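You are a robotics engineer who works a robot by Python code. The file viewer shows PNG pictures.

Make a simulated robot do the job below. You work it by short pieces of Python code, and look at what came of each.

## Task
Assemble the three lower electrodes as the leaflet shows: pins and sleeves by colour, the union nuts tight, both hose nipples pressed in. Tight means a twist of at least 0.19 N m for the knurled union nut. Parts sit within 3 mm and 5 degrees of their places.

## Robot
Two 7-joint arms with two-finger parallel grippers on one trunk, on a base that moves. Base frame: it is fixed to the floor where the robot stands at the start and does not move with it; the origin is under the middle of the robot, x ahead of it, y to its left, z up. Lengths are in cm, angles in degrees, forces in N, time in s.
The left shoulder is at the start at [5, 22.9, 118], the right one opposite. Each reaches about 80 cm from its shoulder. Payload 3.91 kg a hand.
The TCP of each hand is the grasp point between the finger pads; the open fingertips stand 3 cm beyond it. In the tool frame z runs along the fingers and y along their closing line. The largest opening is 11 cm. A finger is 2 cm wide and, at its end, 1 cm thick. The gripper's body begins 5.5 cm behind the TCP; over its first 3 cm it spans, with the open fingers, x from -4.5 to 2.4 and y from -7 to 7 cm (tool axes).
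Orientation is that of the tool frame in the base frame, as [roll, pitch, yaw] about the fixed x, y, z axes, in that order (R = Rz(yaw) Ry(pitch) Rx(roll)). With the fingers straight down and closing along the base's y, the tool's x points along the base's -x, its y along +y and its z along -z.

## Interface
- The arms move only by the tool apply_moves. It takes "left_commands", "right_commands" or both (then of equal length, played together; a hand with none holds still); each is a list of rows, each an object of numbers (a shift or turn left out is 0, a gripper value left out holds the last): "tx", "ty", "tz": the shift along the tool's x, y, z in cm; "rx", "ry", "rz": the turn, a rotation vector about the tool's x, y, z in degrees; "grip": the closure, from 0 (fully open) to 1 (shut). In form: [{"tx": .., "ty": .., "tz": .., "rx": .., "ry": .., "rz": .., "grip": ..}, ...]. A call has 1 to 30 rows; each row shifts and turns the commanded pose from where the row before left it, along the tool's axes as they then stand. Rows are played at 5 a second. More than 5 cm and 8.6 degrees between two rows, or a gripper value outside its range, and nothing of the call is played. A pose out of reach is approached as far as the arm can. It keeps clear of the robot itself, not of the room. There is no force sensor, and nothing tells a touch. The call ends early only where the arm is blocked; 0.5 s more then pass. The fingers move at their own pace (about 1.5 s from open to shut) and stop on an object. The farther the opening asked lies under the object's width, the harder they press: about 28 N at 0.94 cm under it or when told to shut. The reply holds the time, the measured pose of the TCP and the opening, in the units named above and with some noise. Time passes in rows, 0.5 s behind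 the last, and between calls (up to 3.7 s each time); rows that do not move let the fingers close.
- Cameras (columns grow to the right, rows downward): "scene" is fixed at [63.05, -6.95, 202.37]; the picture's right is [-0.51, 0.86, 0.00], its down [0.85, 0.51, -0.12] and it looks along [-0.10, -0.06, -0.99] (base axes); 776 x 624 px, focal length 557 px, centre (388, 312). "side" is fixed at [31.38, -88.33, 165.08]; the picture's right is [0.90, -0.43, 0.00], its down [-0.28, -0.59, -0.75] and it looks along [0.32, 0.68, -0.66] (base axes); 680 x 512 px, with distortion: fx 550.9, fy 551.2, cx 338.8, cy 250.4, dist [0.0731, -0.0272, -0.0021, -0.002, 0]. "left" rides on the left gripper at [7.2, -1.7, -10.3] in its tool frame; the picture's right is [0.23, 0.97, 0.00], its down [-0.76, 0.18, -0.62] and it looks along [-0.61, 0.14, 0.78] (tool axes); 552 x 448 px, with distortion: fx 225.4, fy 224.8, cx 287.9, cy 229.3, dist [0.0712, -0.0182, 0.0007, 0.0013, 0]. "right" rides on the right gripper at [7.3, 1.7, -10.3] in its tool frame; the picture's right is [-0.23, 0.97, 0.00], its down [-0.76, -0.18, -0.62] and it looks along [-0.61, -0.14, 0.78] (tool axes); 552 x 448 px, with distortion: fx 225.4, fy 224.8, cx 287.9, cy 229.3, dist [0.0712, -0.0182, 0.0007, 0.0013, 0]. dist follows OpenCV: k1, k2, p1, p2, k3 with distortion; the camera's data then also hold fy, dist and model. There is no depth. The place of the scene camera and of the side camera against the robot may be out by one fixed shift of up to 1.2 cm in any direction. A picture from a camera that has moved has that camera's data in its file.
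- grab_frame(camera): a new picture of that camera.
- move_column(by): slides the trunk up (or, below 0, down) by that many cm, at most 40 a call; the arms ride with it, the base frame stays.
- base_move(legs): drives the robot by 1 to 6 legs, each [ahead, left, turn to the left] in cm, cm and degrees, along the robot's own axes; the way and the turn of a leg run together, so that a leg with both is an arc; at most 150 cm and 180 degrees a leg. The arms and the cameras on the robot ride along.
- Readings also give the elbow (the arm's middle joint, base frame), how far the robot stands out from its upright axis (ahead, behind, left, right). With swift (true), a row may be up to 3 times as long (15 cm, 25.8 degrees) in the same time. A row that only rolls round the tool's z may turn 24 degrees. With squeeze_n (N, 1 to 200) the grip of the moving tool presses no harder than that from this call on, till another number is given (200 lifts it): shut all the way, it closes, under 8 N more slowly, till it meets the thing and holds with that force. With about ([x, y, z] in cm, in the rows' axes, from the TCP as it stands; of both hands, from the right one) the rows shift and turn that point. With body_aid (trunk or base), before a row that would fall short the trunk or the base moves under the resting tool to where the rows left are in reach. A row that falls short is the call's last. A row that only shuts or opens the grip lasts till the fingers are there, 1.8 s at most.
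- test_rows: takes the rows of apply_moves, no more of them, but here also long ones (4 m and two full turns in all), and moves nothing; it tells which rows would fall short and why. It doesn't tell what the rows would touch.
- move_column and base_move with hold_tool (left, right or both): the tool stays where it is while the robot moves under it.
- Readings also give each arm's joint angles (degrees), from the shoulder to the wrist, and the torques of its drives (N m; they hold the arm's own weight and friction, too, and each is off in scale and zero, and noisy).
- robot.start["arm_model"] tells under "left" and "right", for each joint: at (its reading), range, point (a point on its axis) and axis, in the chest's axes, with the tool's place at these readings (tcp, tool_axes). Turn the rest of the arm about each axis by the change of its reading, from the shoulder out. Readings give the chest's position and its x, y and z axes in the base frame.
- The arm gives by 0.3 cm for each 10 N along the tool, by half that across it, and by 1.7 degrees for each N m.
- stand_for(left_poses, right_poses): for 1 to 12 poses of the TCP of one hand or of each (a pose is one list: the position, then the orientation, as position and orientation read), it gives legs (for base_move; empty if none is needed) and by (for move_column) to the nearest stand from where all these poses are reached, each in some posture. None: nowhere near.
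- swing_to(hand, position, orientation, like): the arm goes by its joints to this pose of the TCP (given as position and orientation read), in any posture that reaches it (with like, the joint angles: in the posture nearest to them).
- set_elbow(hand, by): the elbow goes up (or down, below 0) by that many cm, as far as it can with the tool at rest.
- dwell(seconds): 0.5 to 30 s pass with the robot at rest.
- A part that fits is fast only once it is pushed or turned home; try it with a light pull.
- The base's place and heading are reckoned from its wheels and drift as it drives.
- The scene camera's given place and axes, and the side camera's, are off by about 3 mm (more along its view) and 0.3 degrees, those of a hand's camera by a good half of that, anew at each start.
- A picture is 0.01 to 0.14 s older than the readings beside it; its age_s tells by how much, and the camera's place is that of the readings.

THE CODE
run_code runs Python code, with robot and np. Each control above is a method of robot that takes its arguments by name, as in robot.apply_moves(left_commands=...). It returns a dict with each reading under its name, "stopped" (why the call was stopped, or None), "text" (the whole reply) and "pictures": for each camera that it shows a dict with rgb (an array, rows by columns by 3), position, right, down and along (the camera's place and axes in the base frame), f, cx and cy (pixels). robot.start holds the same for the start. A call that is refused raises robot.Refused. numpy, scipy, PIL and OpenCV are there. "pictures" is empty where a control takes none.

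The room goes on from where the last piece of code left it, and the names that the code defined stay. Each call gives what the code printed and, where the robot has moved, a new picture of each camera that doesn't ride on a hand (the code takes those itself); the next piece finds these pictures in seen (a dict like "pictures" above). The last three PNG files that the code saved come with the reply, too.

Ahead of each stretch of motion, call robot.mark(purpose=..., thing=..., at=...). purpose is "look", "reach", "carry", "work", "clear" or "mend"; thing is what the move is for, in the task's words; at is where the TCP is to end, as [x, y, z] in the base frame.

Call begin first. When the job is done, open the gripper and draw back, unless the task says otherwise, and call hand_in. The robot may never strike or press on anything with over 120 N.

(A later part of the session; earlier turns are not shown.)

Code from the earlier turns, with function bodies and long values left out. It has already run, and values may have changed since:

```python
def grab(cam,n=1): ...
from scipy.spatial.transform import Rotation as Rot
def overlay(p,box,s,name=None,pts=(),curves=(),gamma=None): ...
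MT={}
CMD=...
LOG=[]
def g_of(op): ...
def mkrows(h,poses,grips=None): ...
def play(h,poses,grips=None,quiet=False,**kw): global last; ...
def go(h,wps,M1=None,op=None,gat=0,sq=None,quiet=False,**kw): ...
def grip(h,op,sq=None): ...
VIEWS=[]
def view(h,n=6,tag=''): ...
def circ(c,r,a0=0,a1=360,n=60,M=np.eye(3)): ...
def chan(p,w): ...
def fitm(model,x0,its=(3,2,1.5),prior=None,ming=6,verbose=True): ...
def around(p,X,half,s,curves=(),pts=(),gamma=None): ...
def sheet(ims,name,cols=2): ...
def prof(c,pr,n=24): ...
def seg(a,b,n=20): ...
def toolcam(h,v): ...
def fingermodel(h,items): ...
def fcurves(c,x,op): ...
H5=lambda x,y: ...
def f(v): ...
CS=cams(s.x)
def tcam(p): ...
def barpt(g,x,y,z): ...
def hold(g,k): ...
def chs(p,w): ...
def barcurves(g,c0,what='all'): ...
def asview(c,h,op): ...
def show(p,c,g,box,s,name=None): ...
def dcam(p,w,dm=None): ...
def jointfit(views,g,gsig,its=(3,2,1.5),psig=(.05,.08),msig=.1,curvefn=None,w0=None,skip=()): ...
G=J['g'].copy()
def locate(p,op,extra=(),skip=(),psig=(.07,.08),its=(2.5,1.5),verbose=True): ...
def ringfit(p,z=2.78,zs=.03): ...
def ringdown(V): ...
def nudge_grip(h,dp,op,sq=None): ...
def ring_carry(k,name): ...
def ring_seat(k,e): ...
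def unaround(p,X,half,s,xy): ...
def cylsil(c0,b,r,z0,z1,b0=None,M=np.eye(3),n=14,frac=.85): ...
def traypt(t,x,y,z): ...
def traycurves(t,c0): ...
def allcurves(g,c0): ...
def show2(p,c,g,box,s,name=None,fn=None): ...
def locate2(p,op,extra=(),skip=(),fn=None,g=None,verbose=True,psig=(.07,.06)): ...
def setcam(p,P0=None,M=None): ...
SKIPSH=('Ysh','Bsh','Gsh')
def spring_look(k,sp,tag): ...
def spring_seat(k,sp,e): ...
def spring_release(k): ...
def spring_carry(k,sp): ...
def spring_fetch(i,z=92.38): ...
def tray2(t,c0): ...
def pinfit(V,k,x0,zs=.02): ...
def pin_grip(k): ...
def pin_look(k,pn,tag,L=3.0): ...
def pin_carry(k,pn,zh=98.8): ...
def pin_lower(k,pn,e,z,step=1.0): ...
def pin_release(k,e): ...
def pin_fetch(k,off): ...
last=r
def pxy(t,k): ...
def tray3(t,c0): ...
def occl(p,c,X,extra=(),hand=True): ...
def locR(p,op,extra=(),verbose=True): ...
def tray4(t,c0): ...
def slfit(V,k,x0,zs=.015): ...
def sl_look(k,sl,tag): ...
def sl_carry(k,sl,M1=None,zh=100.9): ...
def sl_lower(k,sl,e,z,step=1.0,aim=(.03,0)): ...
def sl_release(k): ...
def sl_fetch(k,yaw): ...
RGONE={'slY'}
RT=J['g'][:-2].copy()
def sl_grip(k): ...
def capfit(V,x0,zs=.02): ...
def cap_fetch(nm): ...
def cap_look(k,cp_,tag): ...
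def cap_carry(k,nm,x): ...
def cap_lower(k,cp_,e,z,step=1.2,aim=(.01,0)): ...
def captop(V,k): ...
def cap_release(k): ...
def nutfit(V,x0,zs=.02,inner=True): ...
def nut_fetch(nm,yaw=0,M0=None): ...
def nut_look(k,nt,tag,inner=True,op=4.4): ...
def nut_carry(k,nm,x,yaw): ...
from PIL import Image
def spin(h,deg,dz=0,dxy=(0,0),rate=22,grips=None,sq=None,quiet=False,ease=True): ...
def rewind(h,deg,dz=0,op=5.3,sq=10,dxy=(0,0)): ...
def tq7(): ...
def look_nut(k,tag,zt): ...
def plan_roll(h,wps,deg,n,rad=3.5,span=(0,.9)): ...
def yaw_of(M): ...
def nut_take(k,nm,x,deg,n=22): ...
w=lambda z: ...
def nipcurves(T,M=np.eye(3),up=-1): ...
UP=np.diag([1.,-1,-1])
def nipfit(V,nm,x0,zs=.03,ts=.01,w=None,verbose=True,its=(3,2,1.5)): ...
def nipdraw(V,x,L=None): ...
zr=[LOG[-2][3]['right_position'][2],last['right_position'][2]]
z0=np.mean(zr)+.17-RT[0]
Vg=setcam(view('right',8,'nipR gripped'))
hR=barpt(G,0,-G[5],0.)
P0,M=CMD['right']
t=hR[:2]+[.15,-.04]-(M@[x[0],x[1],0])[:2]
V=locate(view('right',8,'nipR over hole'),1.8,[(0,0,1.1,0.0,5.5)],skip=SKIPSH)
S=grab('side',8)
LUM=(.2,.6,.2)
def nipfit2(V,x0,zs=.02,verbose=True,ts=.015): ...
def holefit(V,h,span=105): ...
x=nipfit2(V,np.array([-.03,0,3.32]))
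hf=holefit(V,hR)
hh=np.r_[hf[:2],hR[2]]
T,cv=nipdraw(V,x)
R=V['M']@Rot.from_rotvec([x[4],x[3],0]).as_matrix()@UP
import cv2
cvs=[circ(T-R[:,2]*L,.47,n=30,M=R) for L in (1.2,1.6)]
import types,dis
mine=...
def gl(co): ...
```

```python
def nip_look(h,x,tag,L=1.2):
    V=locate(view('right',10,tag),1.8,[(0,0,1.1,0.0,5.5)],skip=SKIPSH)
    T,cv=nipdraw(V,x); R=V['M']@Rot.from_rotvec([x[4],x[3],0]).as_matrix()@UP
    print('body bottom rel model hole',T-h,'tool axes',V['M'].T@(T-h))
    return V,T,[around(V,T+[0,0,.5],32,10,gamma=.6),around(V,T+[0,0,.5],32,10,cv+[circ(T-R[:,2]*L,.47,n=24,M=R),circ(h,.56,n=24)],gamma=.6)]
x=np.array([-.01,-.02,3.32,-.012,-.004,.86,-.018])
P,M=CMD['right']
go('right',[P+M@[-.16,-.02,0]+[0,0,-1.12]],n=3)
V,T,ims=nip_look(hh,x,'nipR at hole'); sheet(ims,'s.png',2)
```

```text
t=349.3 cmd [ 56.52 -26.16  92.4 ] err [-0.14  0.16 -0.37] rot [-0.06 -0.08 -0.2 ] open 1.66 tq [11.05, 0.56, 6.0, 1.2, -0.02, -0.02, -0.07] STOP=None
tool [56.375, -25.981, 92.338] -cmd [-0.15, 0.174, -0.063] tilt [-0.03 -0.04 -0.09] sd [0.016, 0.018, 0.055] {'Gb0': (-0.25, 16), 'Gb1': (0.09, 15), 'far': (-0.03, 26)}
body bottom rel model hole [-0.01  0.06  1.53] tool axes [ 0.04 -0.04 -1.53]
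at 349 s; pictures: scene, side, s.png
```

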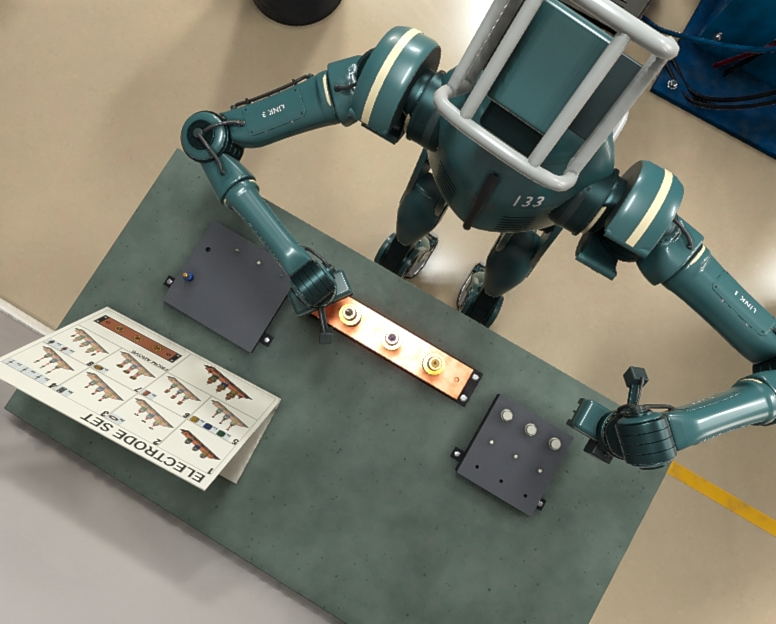

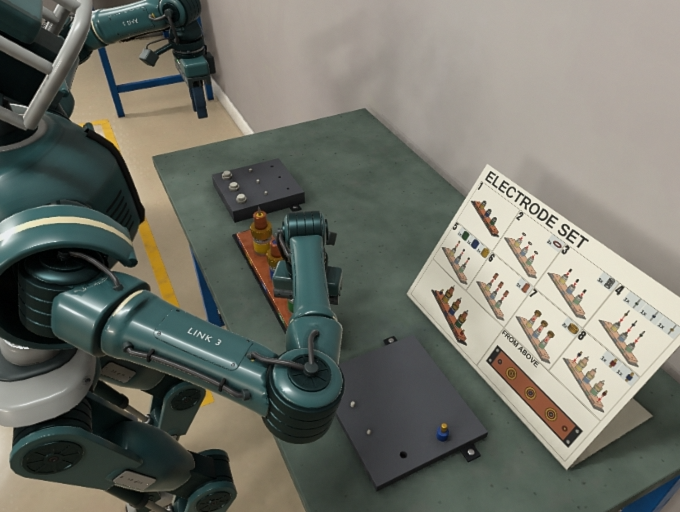

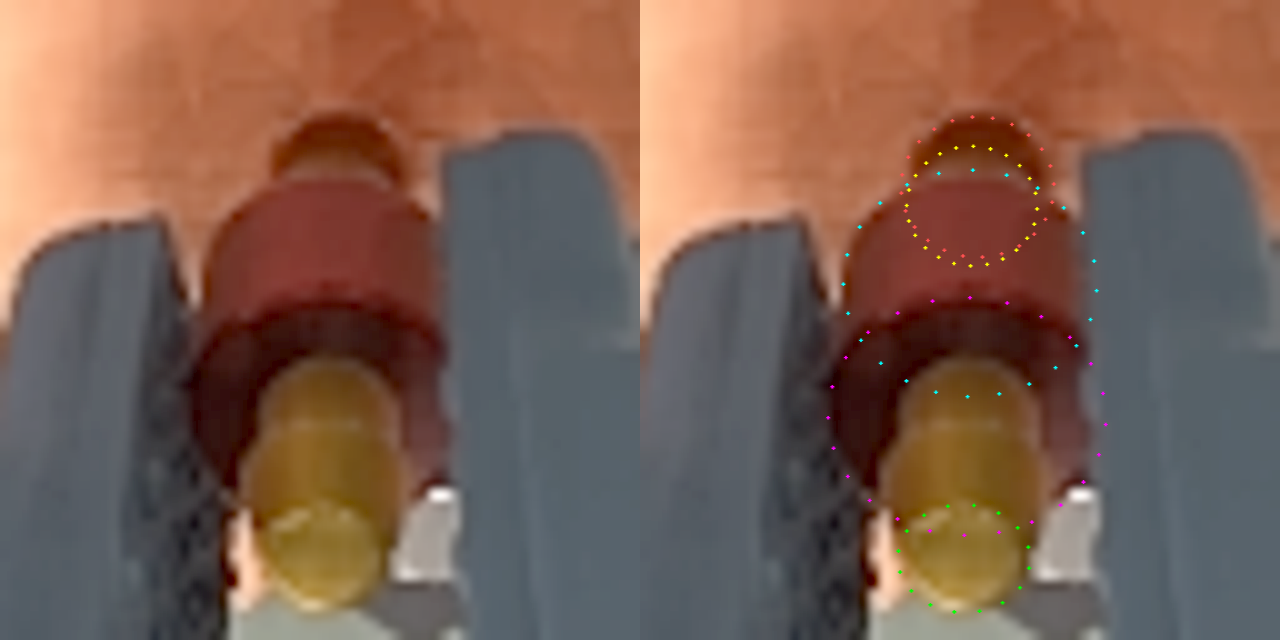

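```python
P,M=CMD['right']; d=M@[.02,.04,0]
play('right',[(P+d+[0,0,z],M) for z in (-.1,-.35,-.6,-.75)])
V,T,ims=nip_look(hh,x,'nipR entering'); sheet(ims,'s.png',2)
```

```text
t=350.4 cmd [ 56.57 -26.16  91.65] err [-0.08  0.14 -0.35] rot [-0.06 -0.08 -0.2 ] open 1.66 tq [10.85, 0.97, 5.57, 1.09, -0.12, -0.08, 0.0] STOP=None
tool [56.435, -26.006, 91.575] -cmd [-0.134, 0.155, -0.076] tilt [-0.04 -0.03 -0.1 ] sd [0.016, 0.017, 0.053] {'Gb0': (-0.2, 14), 'Gb1': (0.13, 16), 'far': (-0.11, 27)}
body bottom rel model hole [0.05 0.03 0.77] tool axes [ 0.06  0.02 -0.77]
at 350 s; pictures: scene, side, s.png
```

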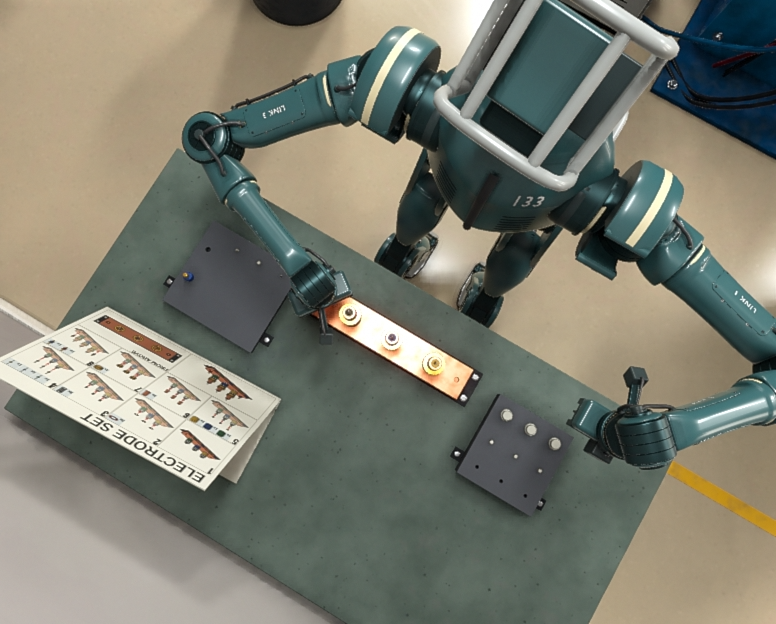

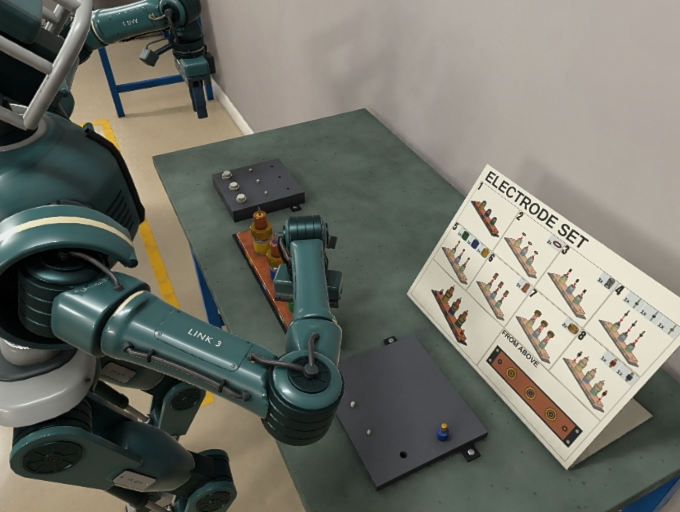

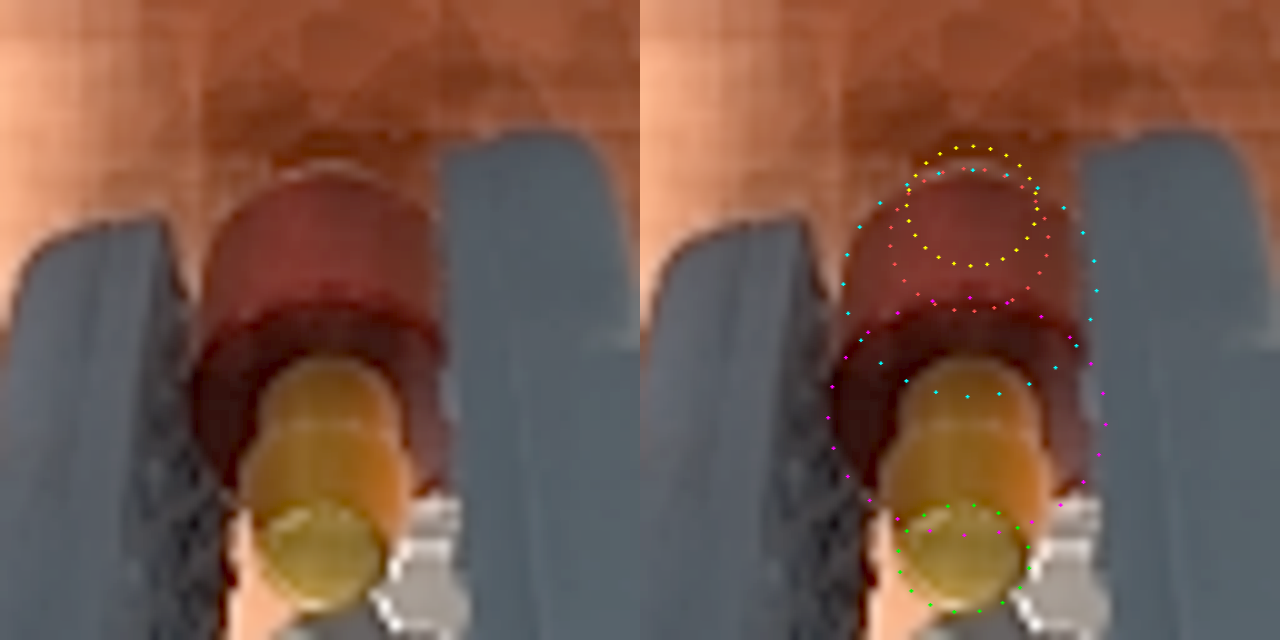

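```python
robot.mark(purpose='work',thing='press the red hose nipple in',at=[hR[0],hR[1],90.8])
P,M=CMD['right']; Pfree=P.copy()
play('right',[(P+[0,0,z],M) for z in (-.25,-.6,-.9,-1.15,-1.35)])
V,T,ims=nip_look(hh,x,'nipR pressed1'); sheet(ims,'s.png',2)
```

```text
t=351.6 cmd [ 56.57 -26.16  90.3 ] err [-0.18  0.21  0.24] rot [ 0.02 -0.14 -0.2 ] open 1.62 tq [6.56, 0.06, 2.21, -0.06, -0.4, -0.51, -0.02] STOP=None
tool [56.453, -26.139, 90.342] -cmd [-0.116, 0.023, 0.041] tilt [ 0.02 -0.09 -0.14] sd [0.017, 0.021, 0.062] {'Gb1': (0.37, 7), 'far': (0.09, 16)}
body bottom rel model hole [ 0.07 -0.1  -0.46] tool axes [-0.04  0.11  0.46]
at 352 s; pictures: scene, side, s.png
```

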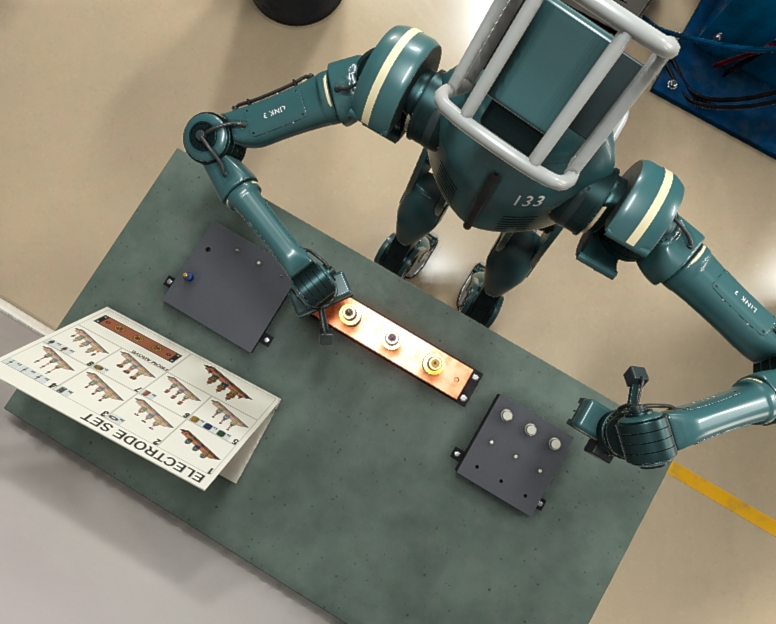

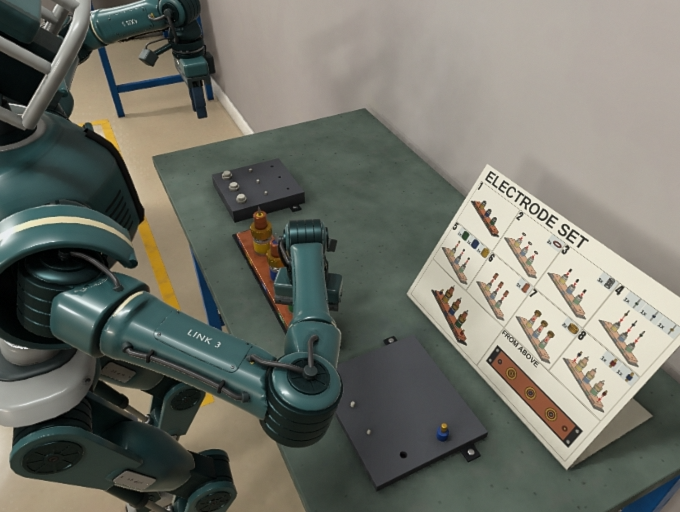

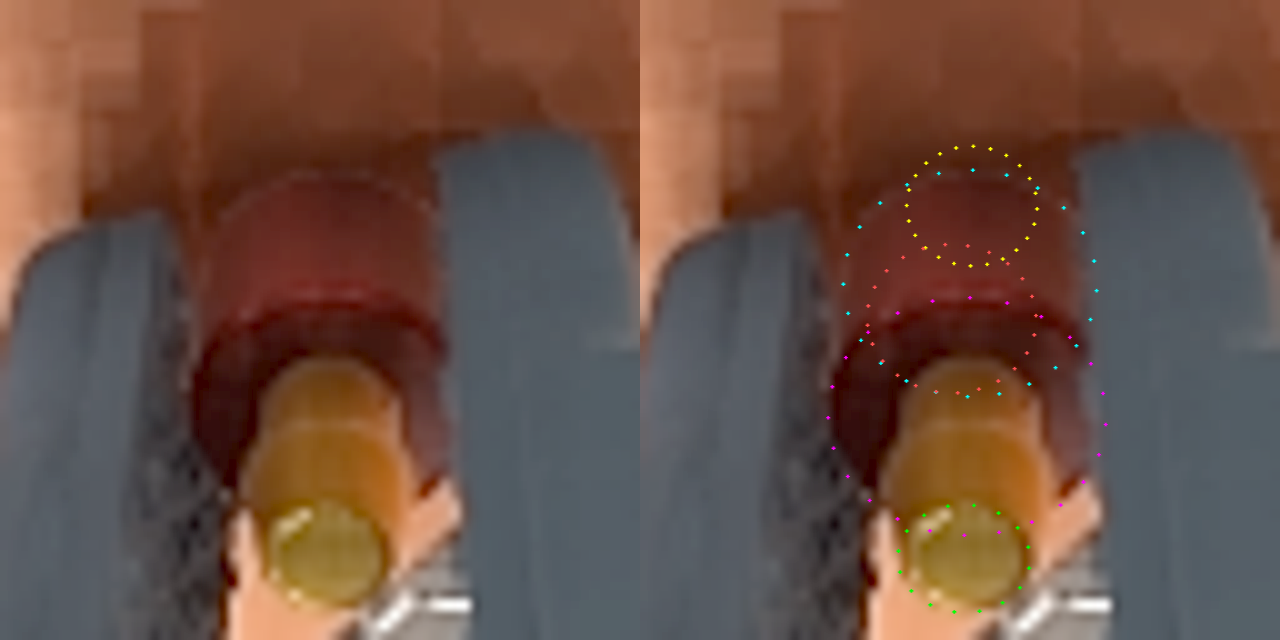

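```python
def loc_at(p,Pg,op=1.8):
    p['cmd0']=p.get('cmd0',p['cmd']); rd=np.array(p['rd']['right_position']); p['cmd']=((np.array(Pg)-.25*rd)/.75,p['cmd0'][1])
    locate(p,op,[(0,0,1.1,0.0,5.5)],skip=SKIPSH,psig=(.12,.08)); p['cmd']=p['cmd0']; return p
V1=loc_at(V,[56.435,-26.0,90.82])
P,M=CMD['right']
play('right',[(P+[0,0,z],M) for z in (-.25,-.45)])
V2=loc_at(view('right',10,'nipR pressed2'),[56.435,-26.0,90.82])
V0=[v for v in VIEWS if v['tag']=='nipR entering'][0]
sheet([overlay(v,(130,60,330,260),3,gamma=.7) for v in (V0,V1,V2)]+[overlay(v,(256,165,316,225),10,gamma=.6) for v in (V0,V1,V2)],'s.png',3)
```

```text
tool [56.407, -25.98, 90.785] -cmd [-0.043, 0.037, -0.128] tilt [ 0.02 -0.08 -0.12] sd [0.017, 0.011, 0.059] {'Gb0': (-0.26, 24), 'Gb1': (0.11, 23), 'far': (0.09, 28)}
t=352.2 cmd [ 56.57 -26.16  89.85] err [-0.19  0.21  0.69] rot [-0.09 -0.3  -0.2 ] open 1.62 tq [3.99, -0.07, 0.06, -0.83, -0.61, -0.89, -0.01] STOP=None
tool [56.401, -25.98, 90.786] -cmd [-0.053, 0.037, -0.127] tilt [-0.06 -0.21 -0.11] sd [0.017, 0.011, 0.059] {'Gb0': (-0.24, 24), 'Gb1': (0.11, 24), 'far': (0.11, 28)}
at 352 s; pictures: scene, side, s.png
```

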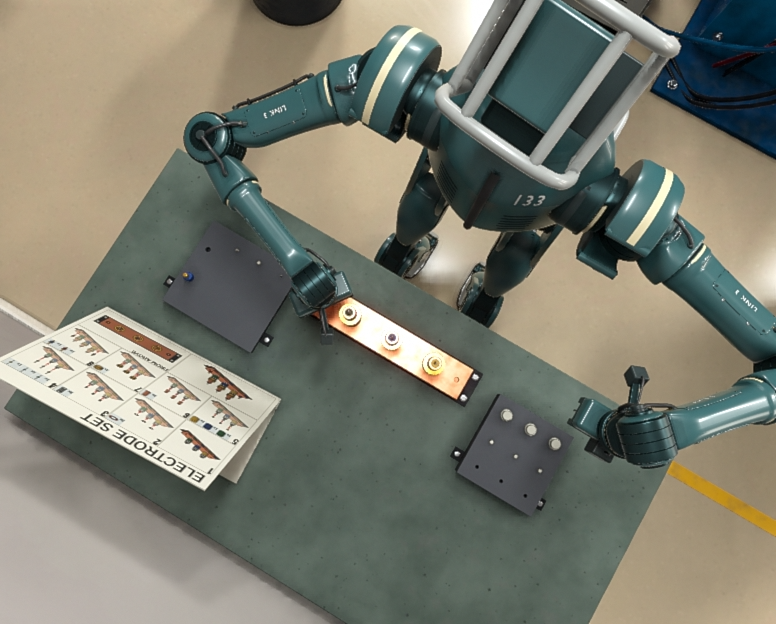

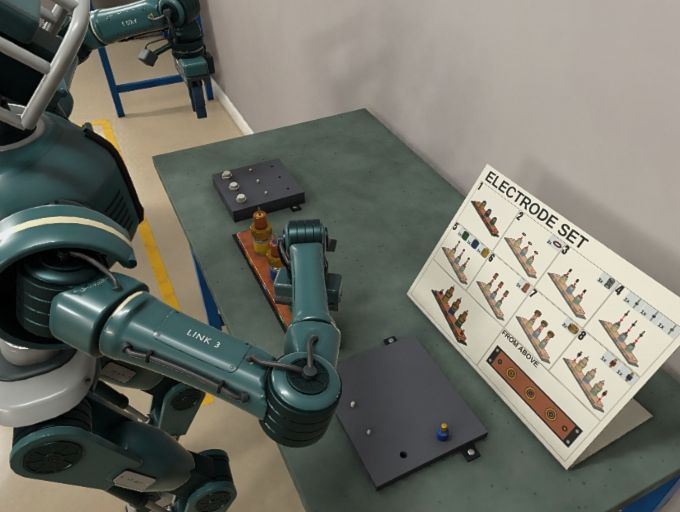

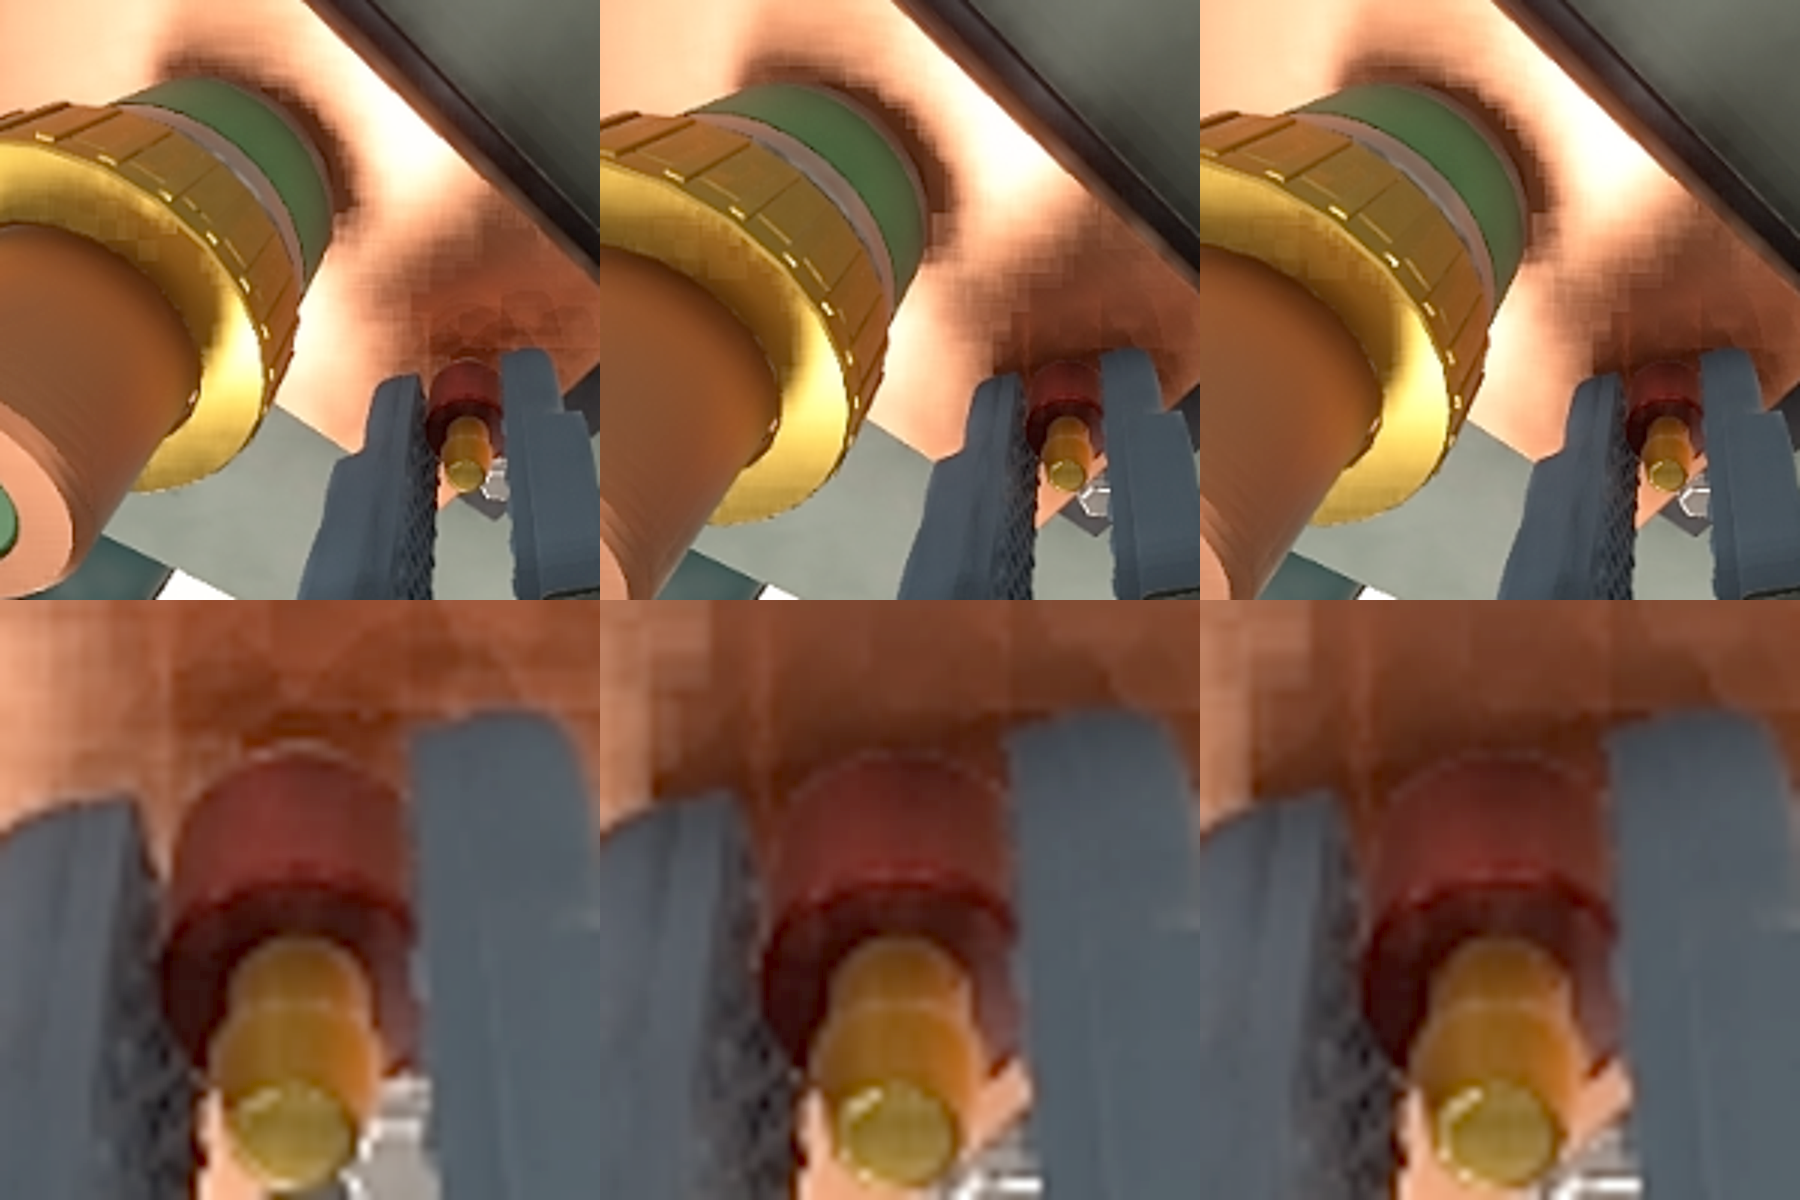

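```python
robot.mark(purpose='work',thing='light pull on the red hose nipple',at=[hR[0],hR[1],90.8])
P,M=CMD['right']
play('right',[(np.r_[P[:2],z],M) for z in (90.4,90.9,91.12)])
V3=loc_at(view('right',10,'nipR pull'),[56.435,-26.0,90.9])
sheet([overlay(v,(130,60,330,260),3,gamma=.7) for v in (V2,V3)]+[overlay(v,(256,165,316,225),10,gamma=.6) for v in (V2,V3)],'s.png',2)
```

```text
t=353.0 cmd [ 56.57 -26.16  91.12] err [-0.18  0.21 -0.58] rot [-0.12 -0.16 -0.2 ] open 1.62 tq [12.66, 1.7, 7.03, 1.65, 0.26, 0.36, -0.02] STOP=None
tool [56.414, -25.981, 90.826] -cmd [-0.036, 0.036, -0.194] tilt [-0.08 -0.1  -0.12] sd [0.017, 0.011, 0.059] {'Gb0': (-0.21, 24), 'Gb1': (0.12, 23), 'far': (0.05, 28)}
at 353 s; pictures: scene, side, s.png
```

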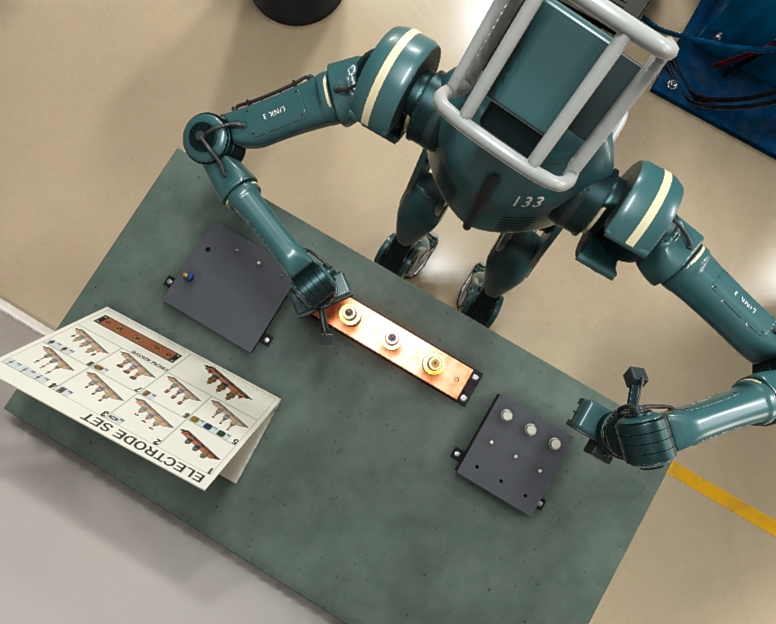

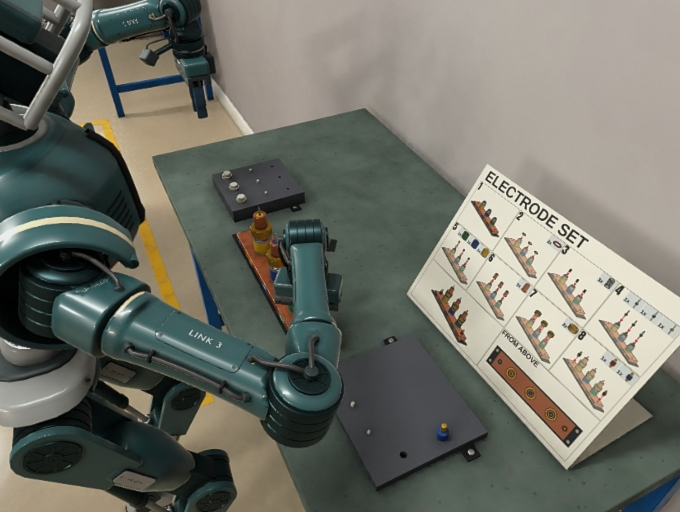

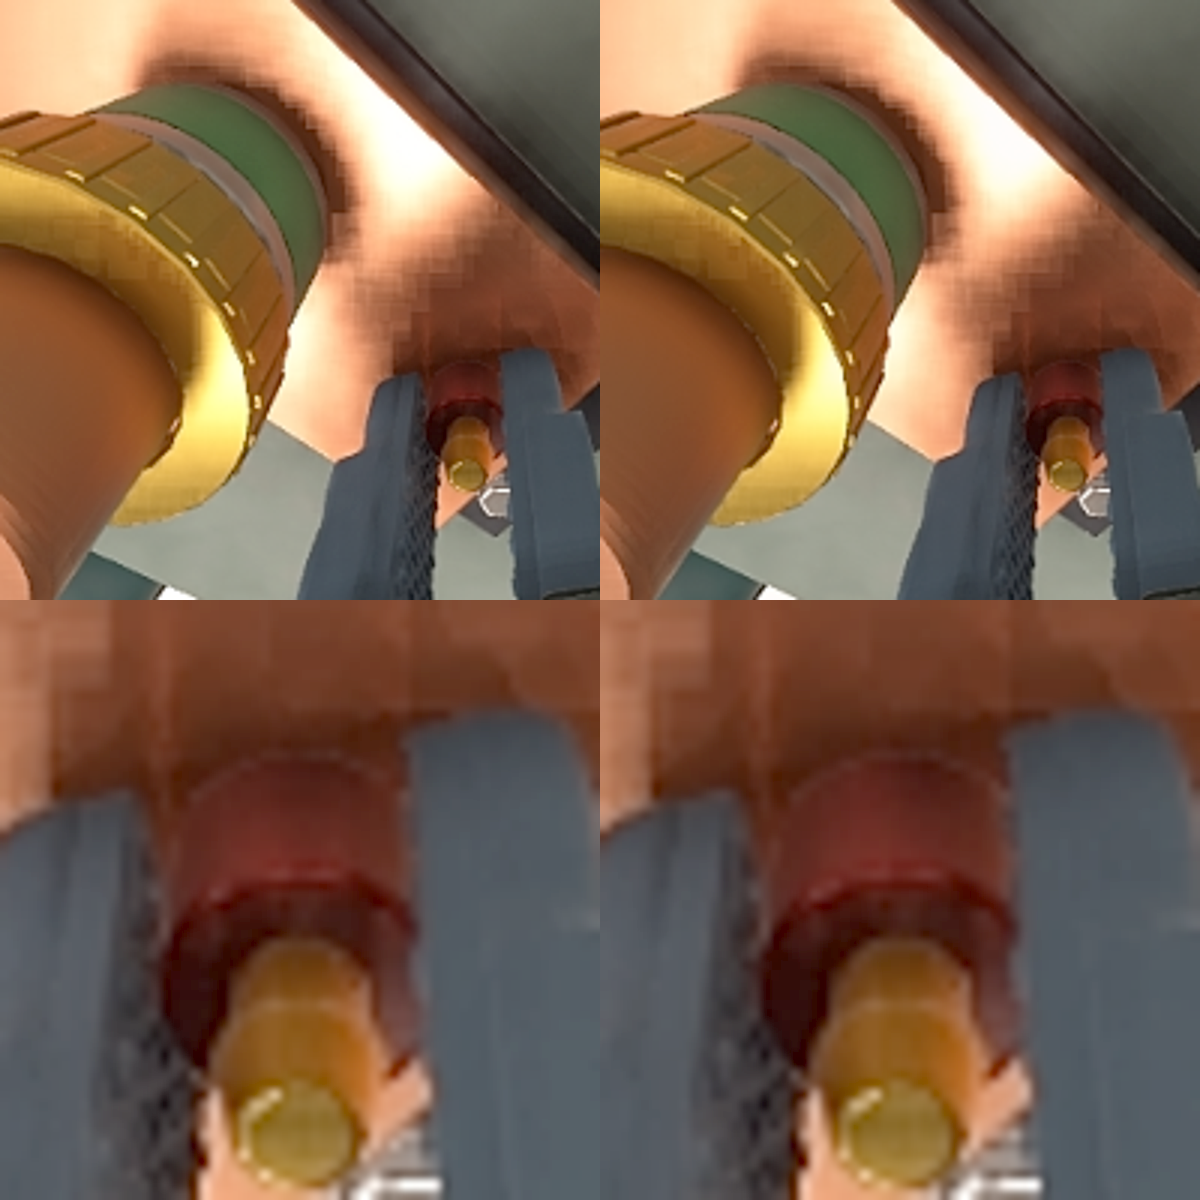

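```python
P,M=CMD['right']
robot.mark(purpose='clear',thing='red hose nipple',at=[hR[0],hR[1],97])
grip('right',3.2)
nm='nipB'; t=pxy(RT,nm)+[.25,-.03]; robot.mark(purpose='reach',thing='blue hose nipple',at=[*t,90.05])
n=17; ps=plan_roll('right',[[P[0],P[1],97.5],[*t,97],[*t,90.05]],-75,n,rad=2.8,span=(.24,.88))
print(np.round([p for p,_ in ps],1).tolist())
play('right',ps); print(last['right_joint angles'],yaw_of(CMD['right'][1]))
V=locR(view('right',8,'nip down '+nm),3.2); bot=np.r_[pxy(RT,nm),RT[0]]; e=V['M'].T@(bot-V['P']); print('nipple bottom in tool',e)
z0=last['right_position'][2]+.22-RT[0]; print(z0)
x=nipfit(V,nm,np.r_[e[:2],z0],its=(4,3,2,1.5)); x=nipfit(V,nm,x[:3])
T,cv=nipdraw(V,x); sheet([around(V,T+[0,0,1.5],45,7,cv,gamma=.7)],'s.png',1)
```

```text
t=353.6 cmd [ 56.57 -26.16  91.12] err [-0.04  0.2  -0.36] rot [ 0.11 -0.2  -0.2 ] open 3.17 tq [11.34, 0.98, 5.64, 1.12, 0.01, 0.06, -0.04] STOP=None
[[56.6, -26.2, 91.5], [56.6, -26.2, 92.6], [56.6, -26.2, 94.5], [56.9, -27.0, 96.9], [57.9, -29.8, 97.4], [59.1, -32.8, 97.4], [60.2, -35.8, 97.3], [61.3, -38.8, 97.3], [62.4, -41.8, 97.2], [63.6, -44.8, 97.2], [64.7, -47.8, 97.1], [65.8, -50.8, 97.1], [66.8, -53.5, 96.0], [67.0, -53.9, 93.4], [67.0, -53.9, 91.6], [67.0, -53.9, 90.4], [67.0, -53.9, 90.0]]
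t=357.4 cmd [ 66.95 -53.9   90.05] err [-0.13  0.03 -0.31] rot [ 0.09  0.21 -0.2 ] open 3.17 tq [11.21, 3.69, 6.08, 0.69, -0.04, -0.07, 0.05] STOP=None
[71.7, 64.8, -80.6, 78.9, -96.1, 81.7, -115.8] -50.00000000000002
tool [66.92, -53.798, 89.906] -cmd [-0.034, 0.106, -0.144] tilt [ 0.07  0.15 -0.16] sd [0.07, 0.042, 0.059] {'edy': -0.17}
nipple bottom in tool [ 0.07 -0.21  3.44]
3.496785856617649
fit [-0.241, 0.061, 3.501, -0.008, 0.004, 0.878, -0.022] sd [0.021, 0.008, 0.03, 0.011, 0.004, 0.006, 0.034] rms px 0.19 used [8, 4, 14, 6, 5, 14]
fit [-0.243, 0.059, 3.505, -0.007, 0.004, 0.877, -0.026] sd [0.02, 0.008, 0.03, 0.01, 0.004, 0.006, 0.034] rms px 0.22 used [8, 5, 14, 6, 5, 14]
at 357 s; pictures: scene, side, s.png
```

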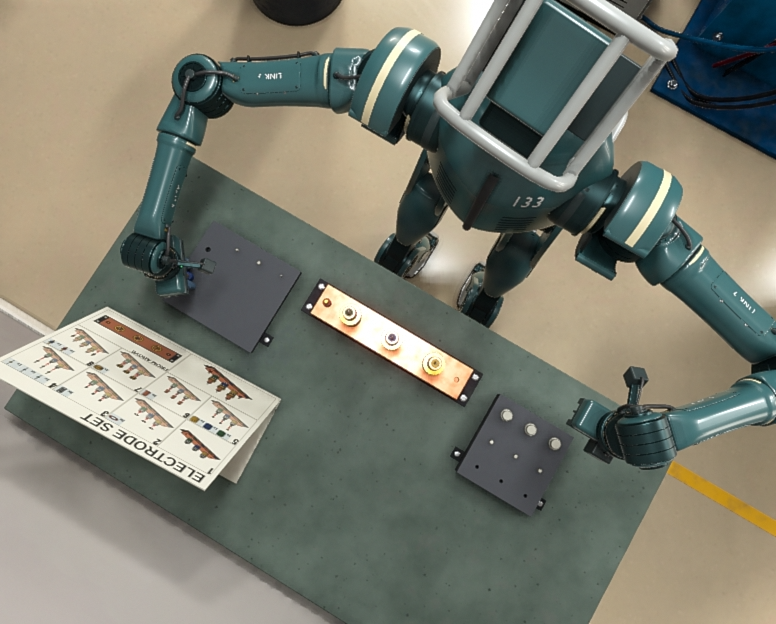

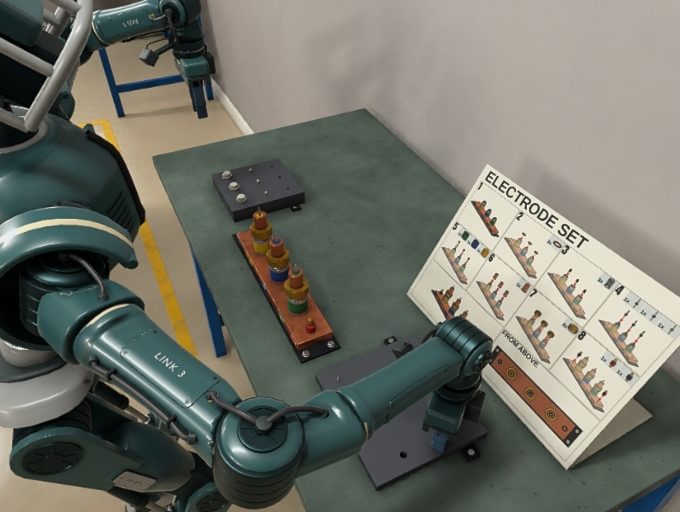

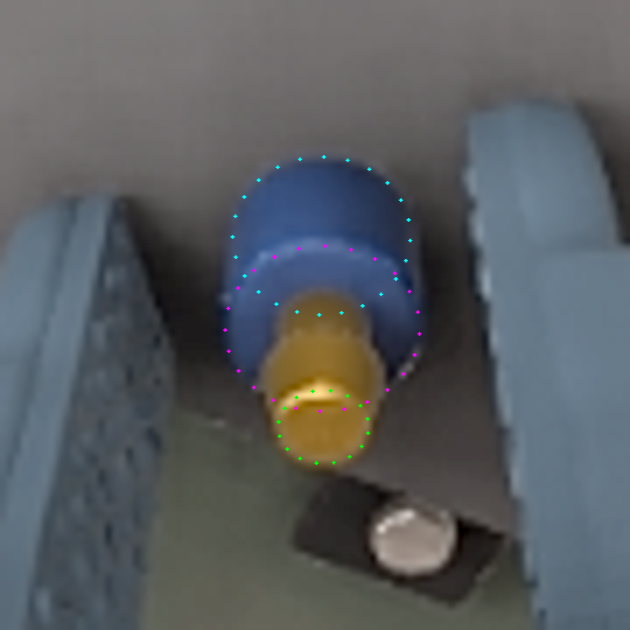

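```python
P,M=CMD['right']
nudge_grip('right',M@[-.19,.06,0]+[0,0,-.08],0,sq=200)
RGONE.add('nipB'); z0=last['right_position'][2]+.17-RT[0]; print('z in tool',z0); z0=.5*z0+.5*3.37
assert 1.5<last['right_opening']<1.9
Vg=setcam(view('right',8,'nipB gripped'))
hB=barpt(G,0,G[5],0.); print(hB)
robot.mark(purpose='carry',thing='blue hose nipple to the hole at the yellow end',at=[hB[0],hB[1],hB[2]+z0])
P0,M=CMD['right']; t=hB[:2]+[.08,-.04]
n=27; ps=plan_roll('right',[P0+[0,0,7.0],[61.5,-26,104.9],[*t,105.2],[*t,hB[2]+2.6+z0+.05]],-105,n,rad=3,span=(.15,.75))
print(np.round([p for p,_ in ps],1).tolist())
tr=robot.test_rows(right_commands=mkrows('right',ps)); print(tr['text'][:400])
```

```text
t=358.0 cmd [ 67.12 -54.01  89.97] err [-0.13 -0.05 -0.32] rot [ 0.09  0.2  -0.3 ] open 1.67 tq [11.33, 3.24, 6.21, 0.66, -0.01, 0.02, 0.01] STOP=None
z in tool 3.3567858566176625
[56.17  5.07 87.48]
[[67.1, -54.0, 90.3], [67.1, -54.0, 91.1], [67.1, -54.0, 92.5], [67.1, -54.0, 94.5], [66.9, -53.0, 96.8], [66.4, -50.2, 98.1], [65.7, -46.7, 99.0], [64.9, -43.1, 100.1], [64.2, -39.4, 101.1], [63.5, -35.8, 102.1], [62.7, -32.2, 103.2], [62.0, -28.5, 104.2], [61.3, -24.8, 104.8], [60.7, -21.0, 104.9], [60.0, -17.2, 105.0], [59.4, -13.5, 105.0], [58.7, -9.7, 105.1], [58.1, -5.9, 105.1], [57.5, -2.1, 105.1], [56.8, 1.7, 105.2], [56.3, 4.8, 103.7], [56.3, 5.0, 100.6], [56.3, 5.0, 98.1], [56.3, 5.0, 96.1], [56.3, 5.0, 94.6], [56.3, 5.0, 93.8], [56.3, 5.0, 93.5]]
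every row is in reach
at 358 s; pictures: scene, side
```

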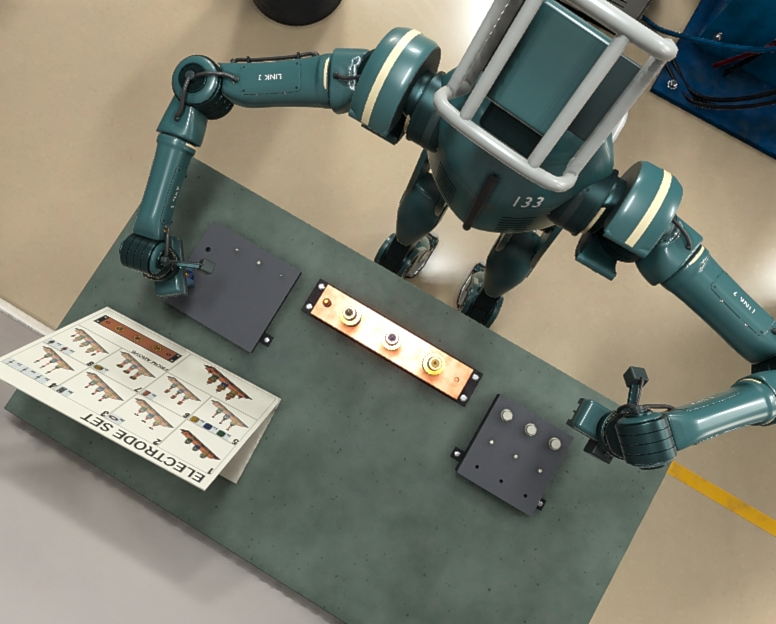

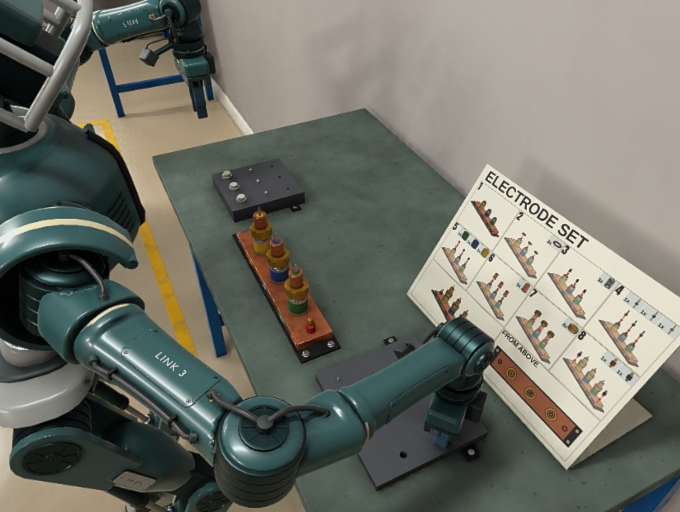

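```python
play('right',ps); print(last['right_joint angles'],yaw_of(CMD['right'][1]))
V=locate(view('right',10,'nipB over hole'),1.8,[(0,0,1.1,0.0,5.5)],skip=SKIPSH)
x=nipfit2(V,np.array([-.02,0,z0])); hf=holefit(V,hB); hh=np.r_[hf[:2],hB[2]]
T,cv=nipdraw(V,x); print('body bottom rel hole',T-hh,'in tool axes',V['M'].T@(T-hh))
R=V['M']@Rot.from_rotvec([x[4],x[3],0]).as_matrix()@UP
Image.fromarray(np.uint8(np.clip(V['rgb'],0,255))).resize((1104,896),Image.LANCZOS).save('r.png')
VL=setcam(view('left',12,'left nipB over'))
sheet([around(V,T,32,10,gamma=.6),around(V,T,32,10,cv+[circ(T-R[:,2]*1.2,.47,n=24,M=R),circ(hh,hf[2],n=20)],gamma=.6),around(VL,T,32,10,gamma=.6)],'s.png',3)
```

```text
t=363.7 cmd [56.25  5.03 93.5 ] err [ 0.07  0.07 -0.21] rot [-0.2  -0.11 -0.3 ] open 1.67 tq [12.85, -0.99, 6.27, 0.72, 0.01, -0.03, -0.07] STOP=None
[81.2, -9.7, -91.1, 77.6, -98.6, 88.7, -147.1] 54.999999999999964
tool [56.287, 5.124, 93.456] -cmd [0.036, 0.09, -0.041] tilt [-0.17 -0.1  -0.23] sd [0.013, 0.012, 0.028] {'Yb0': (-0.06, 24), 'Yb1': (0.08, 21), 'Bb0': (-0.1, 6), 'hLend': (-0.3, 4), 'far': (0.05, 18)}
fit [0.002, -0.034, 3.365, -0.013, 0.001, 0.876, -0.025] sd [0.02, 0.009, 0.02, 0.008, 0.003, 0.01, 0.021] rms px 0.14 used [8, 8, 14]
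fit [56.144, 5.091, 0.53] sd [0.012, 0.012, 0.01] rms px 0.18 used [22]
body bottom rel hole [0.18 0.   2.61] in tool axes [-0.1  -0.15 -2.61]
at 364 s; pictures: scene, side, r.png, s.png
```

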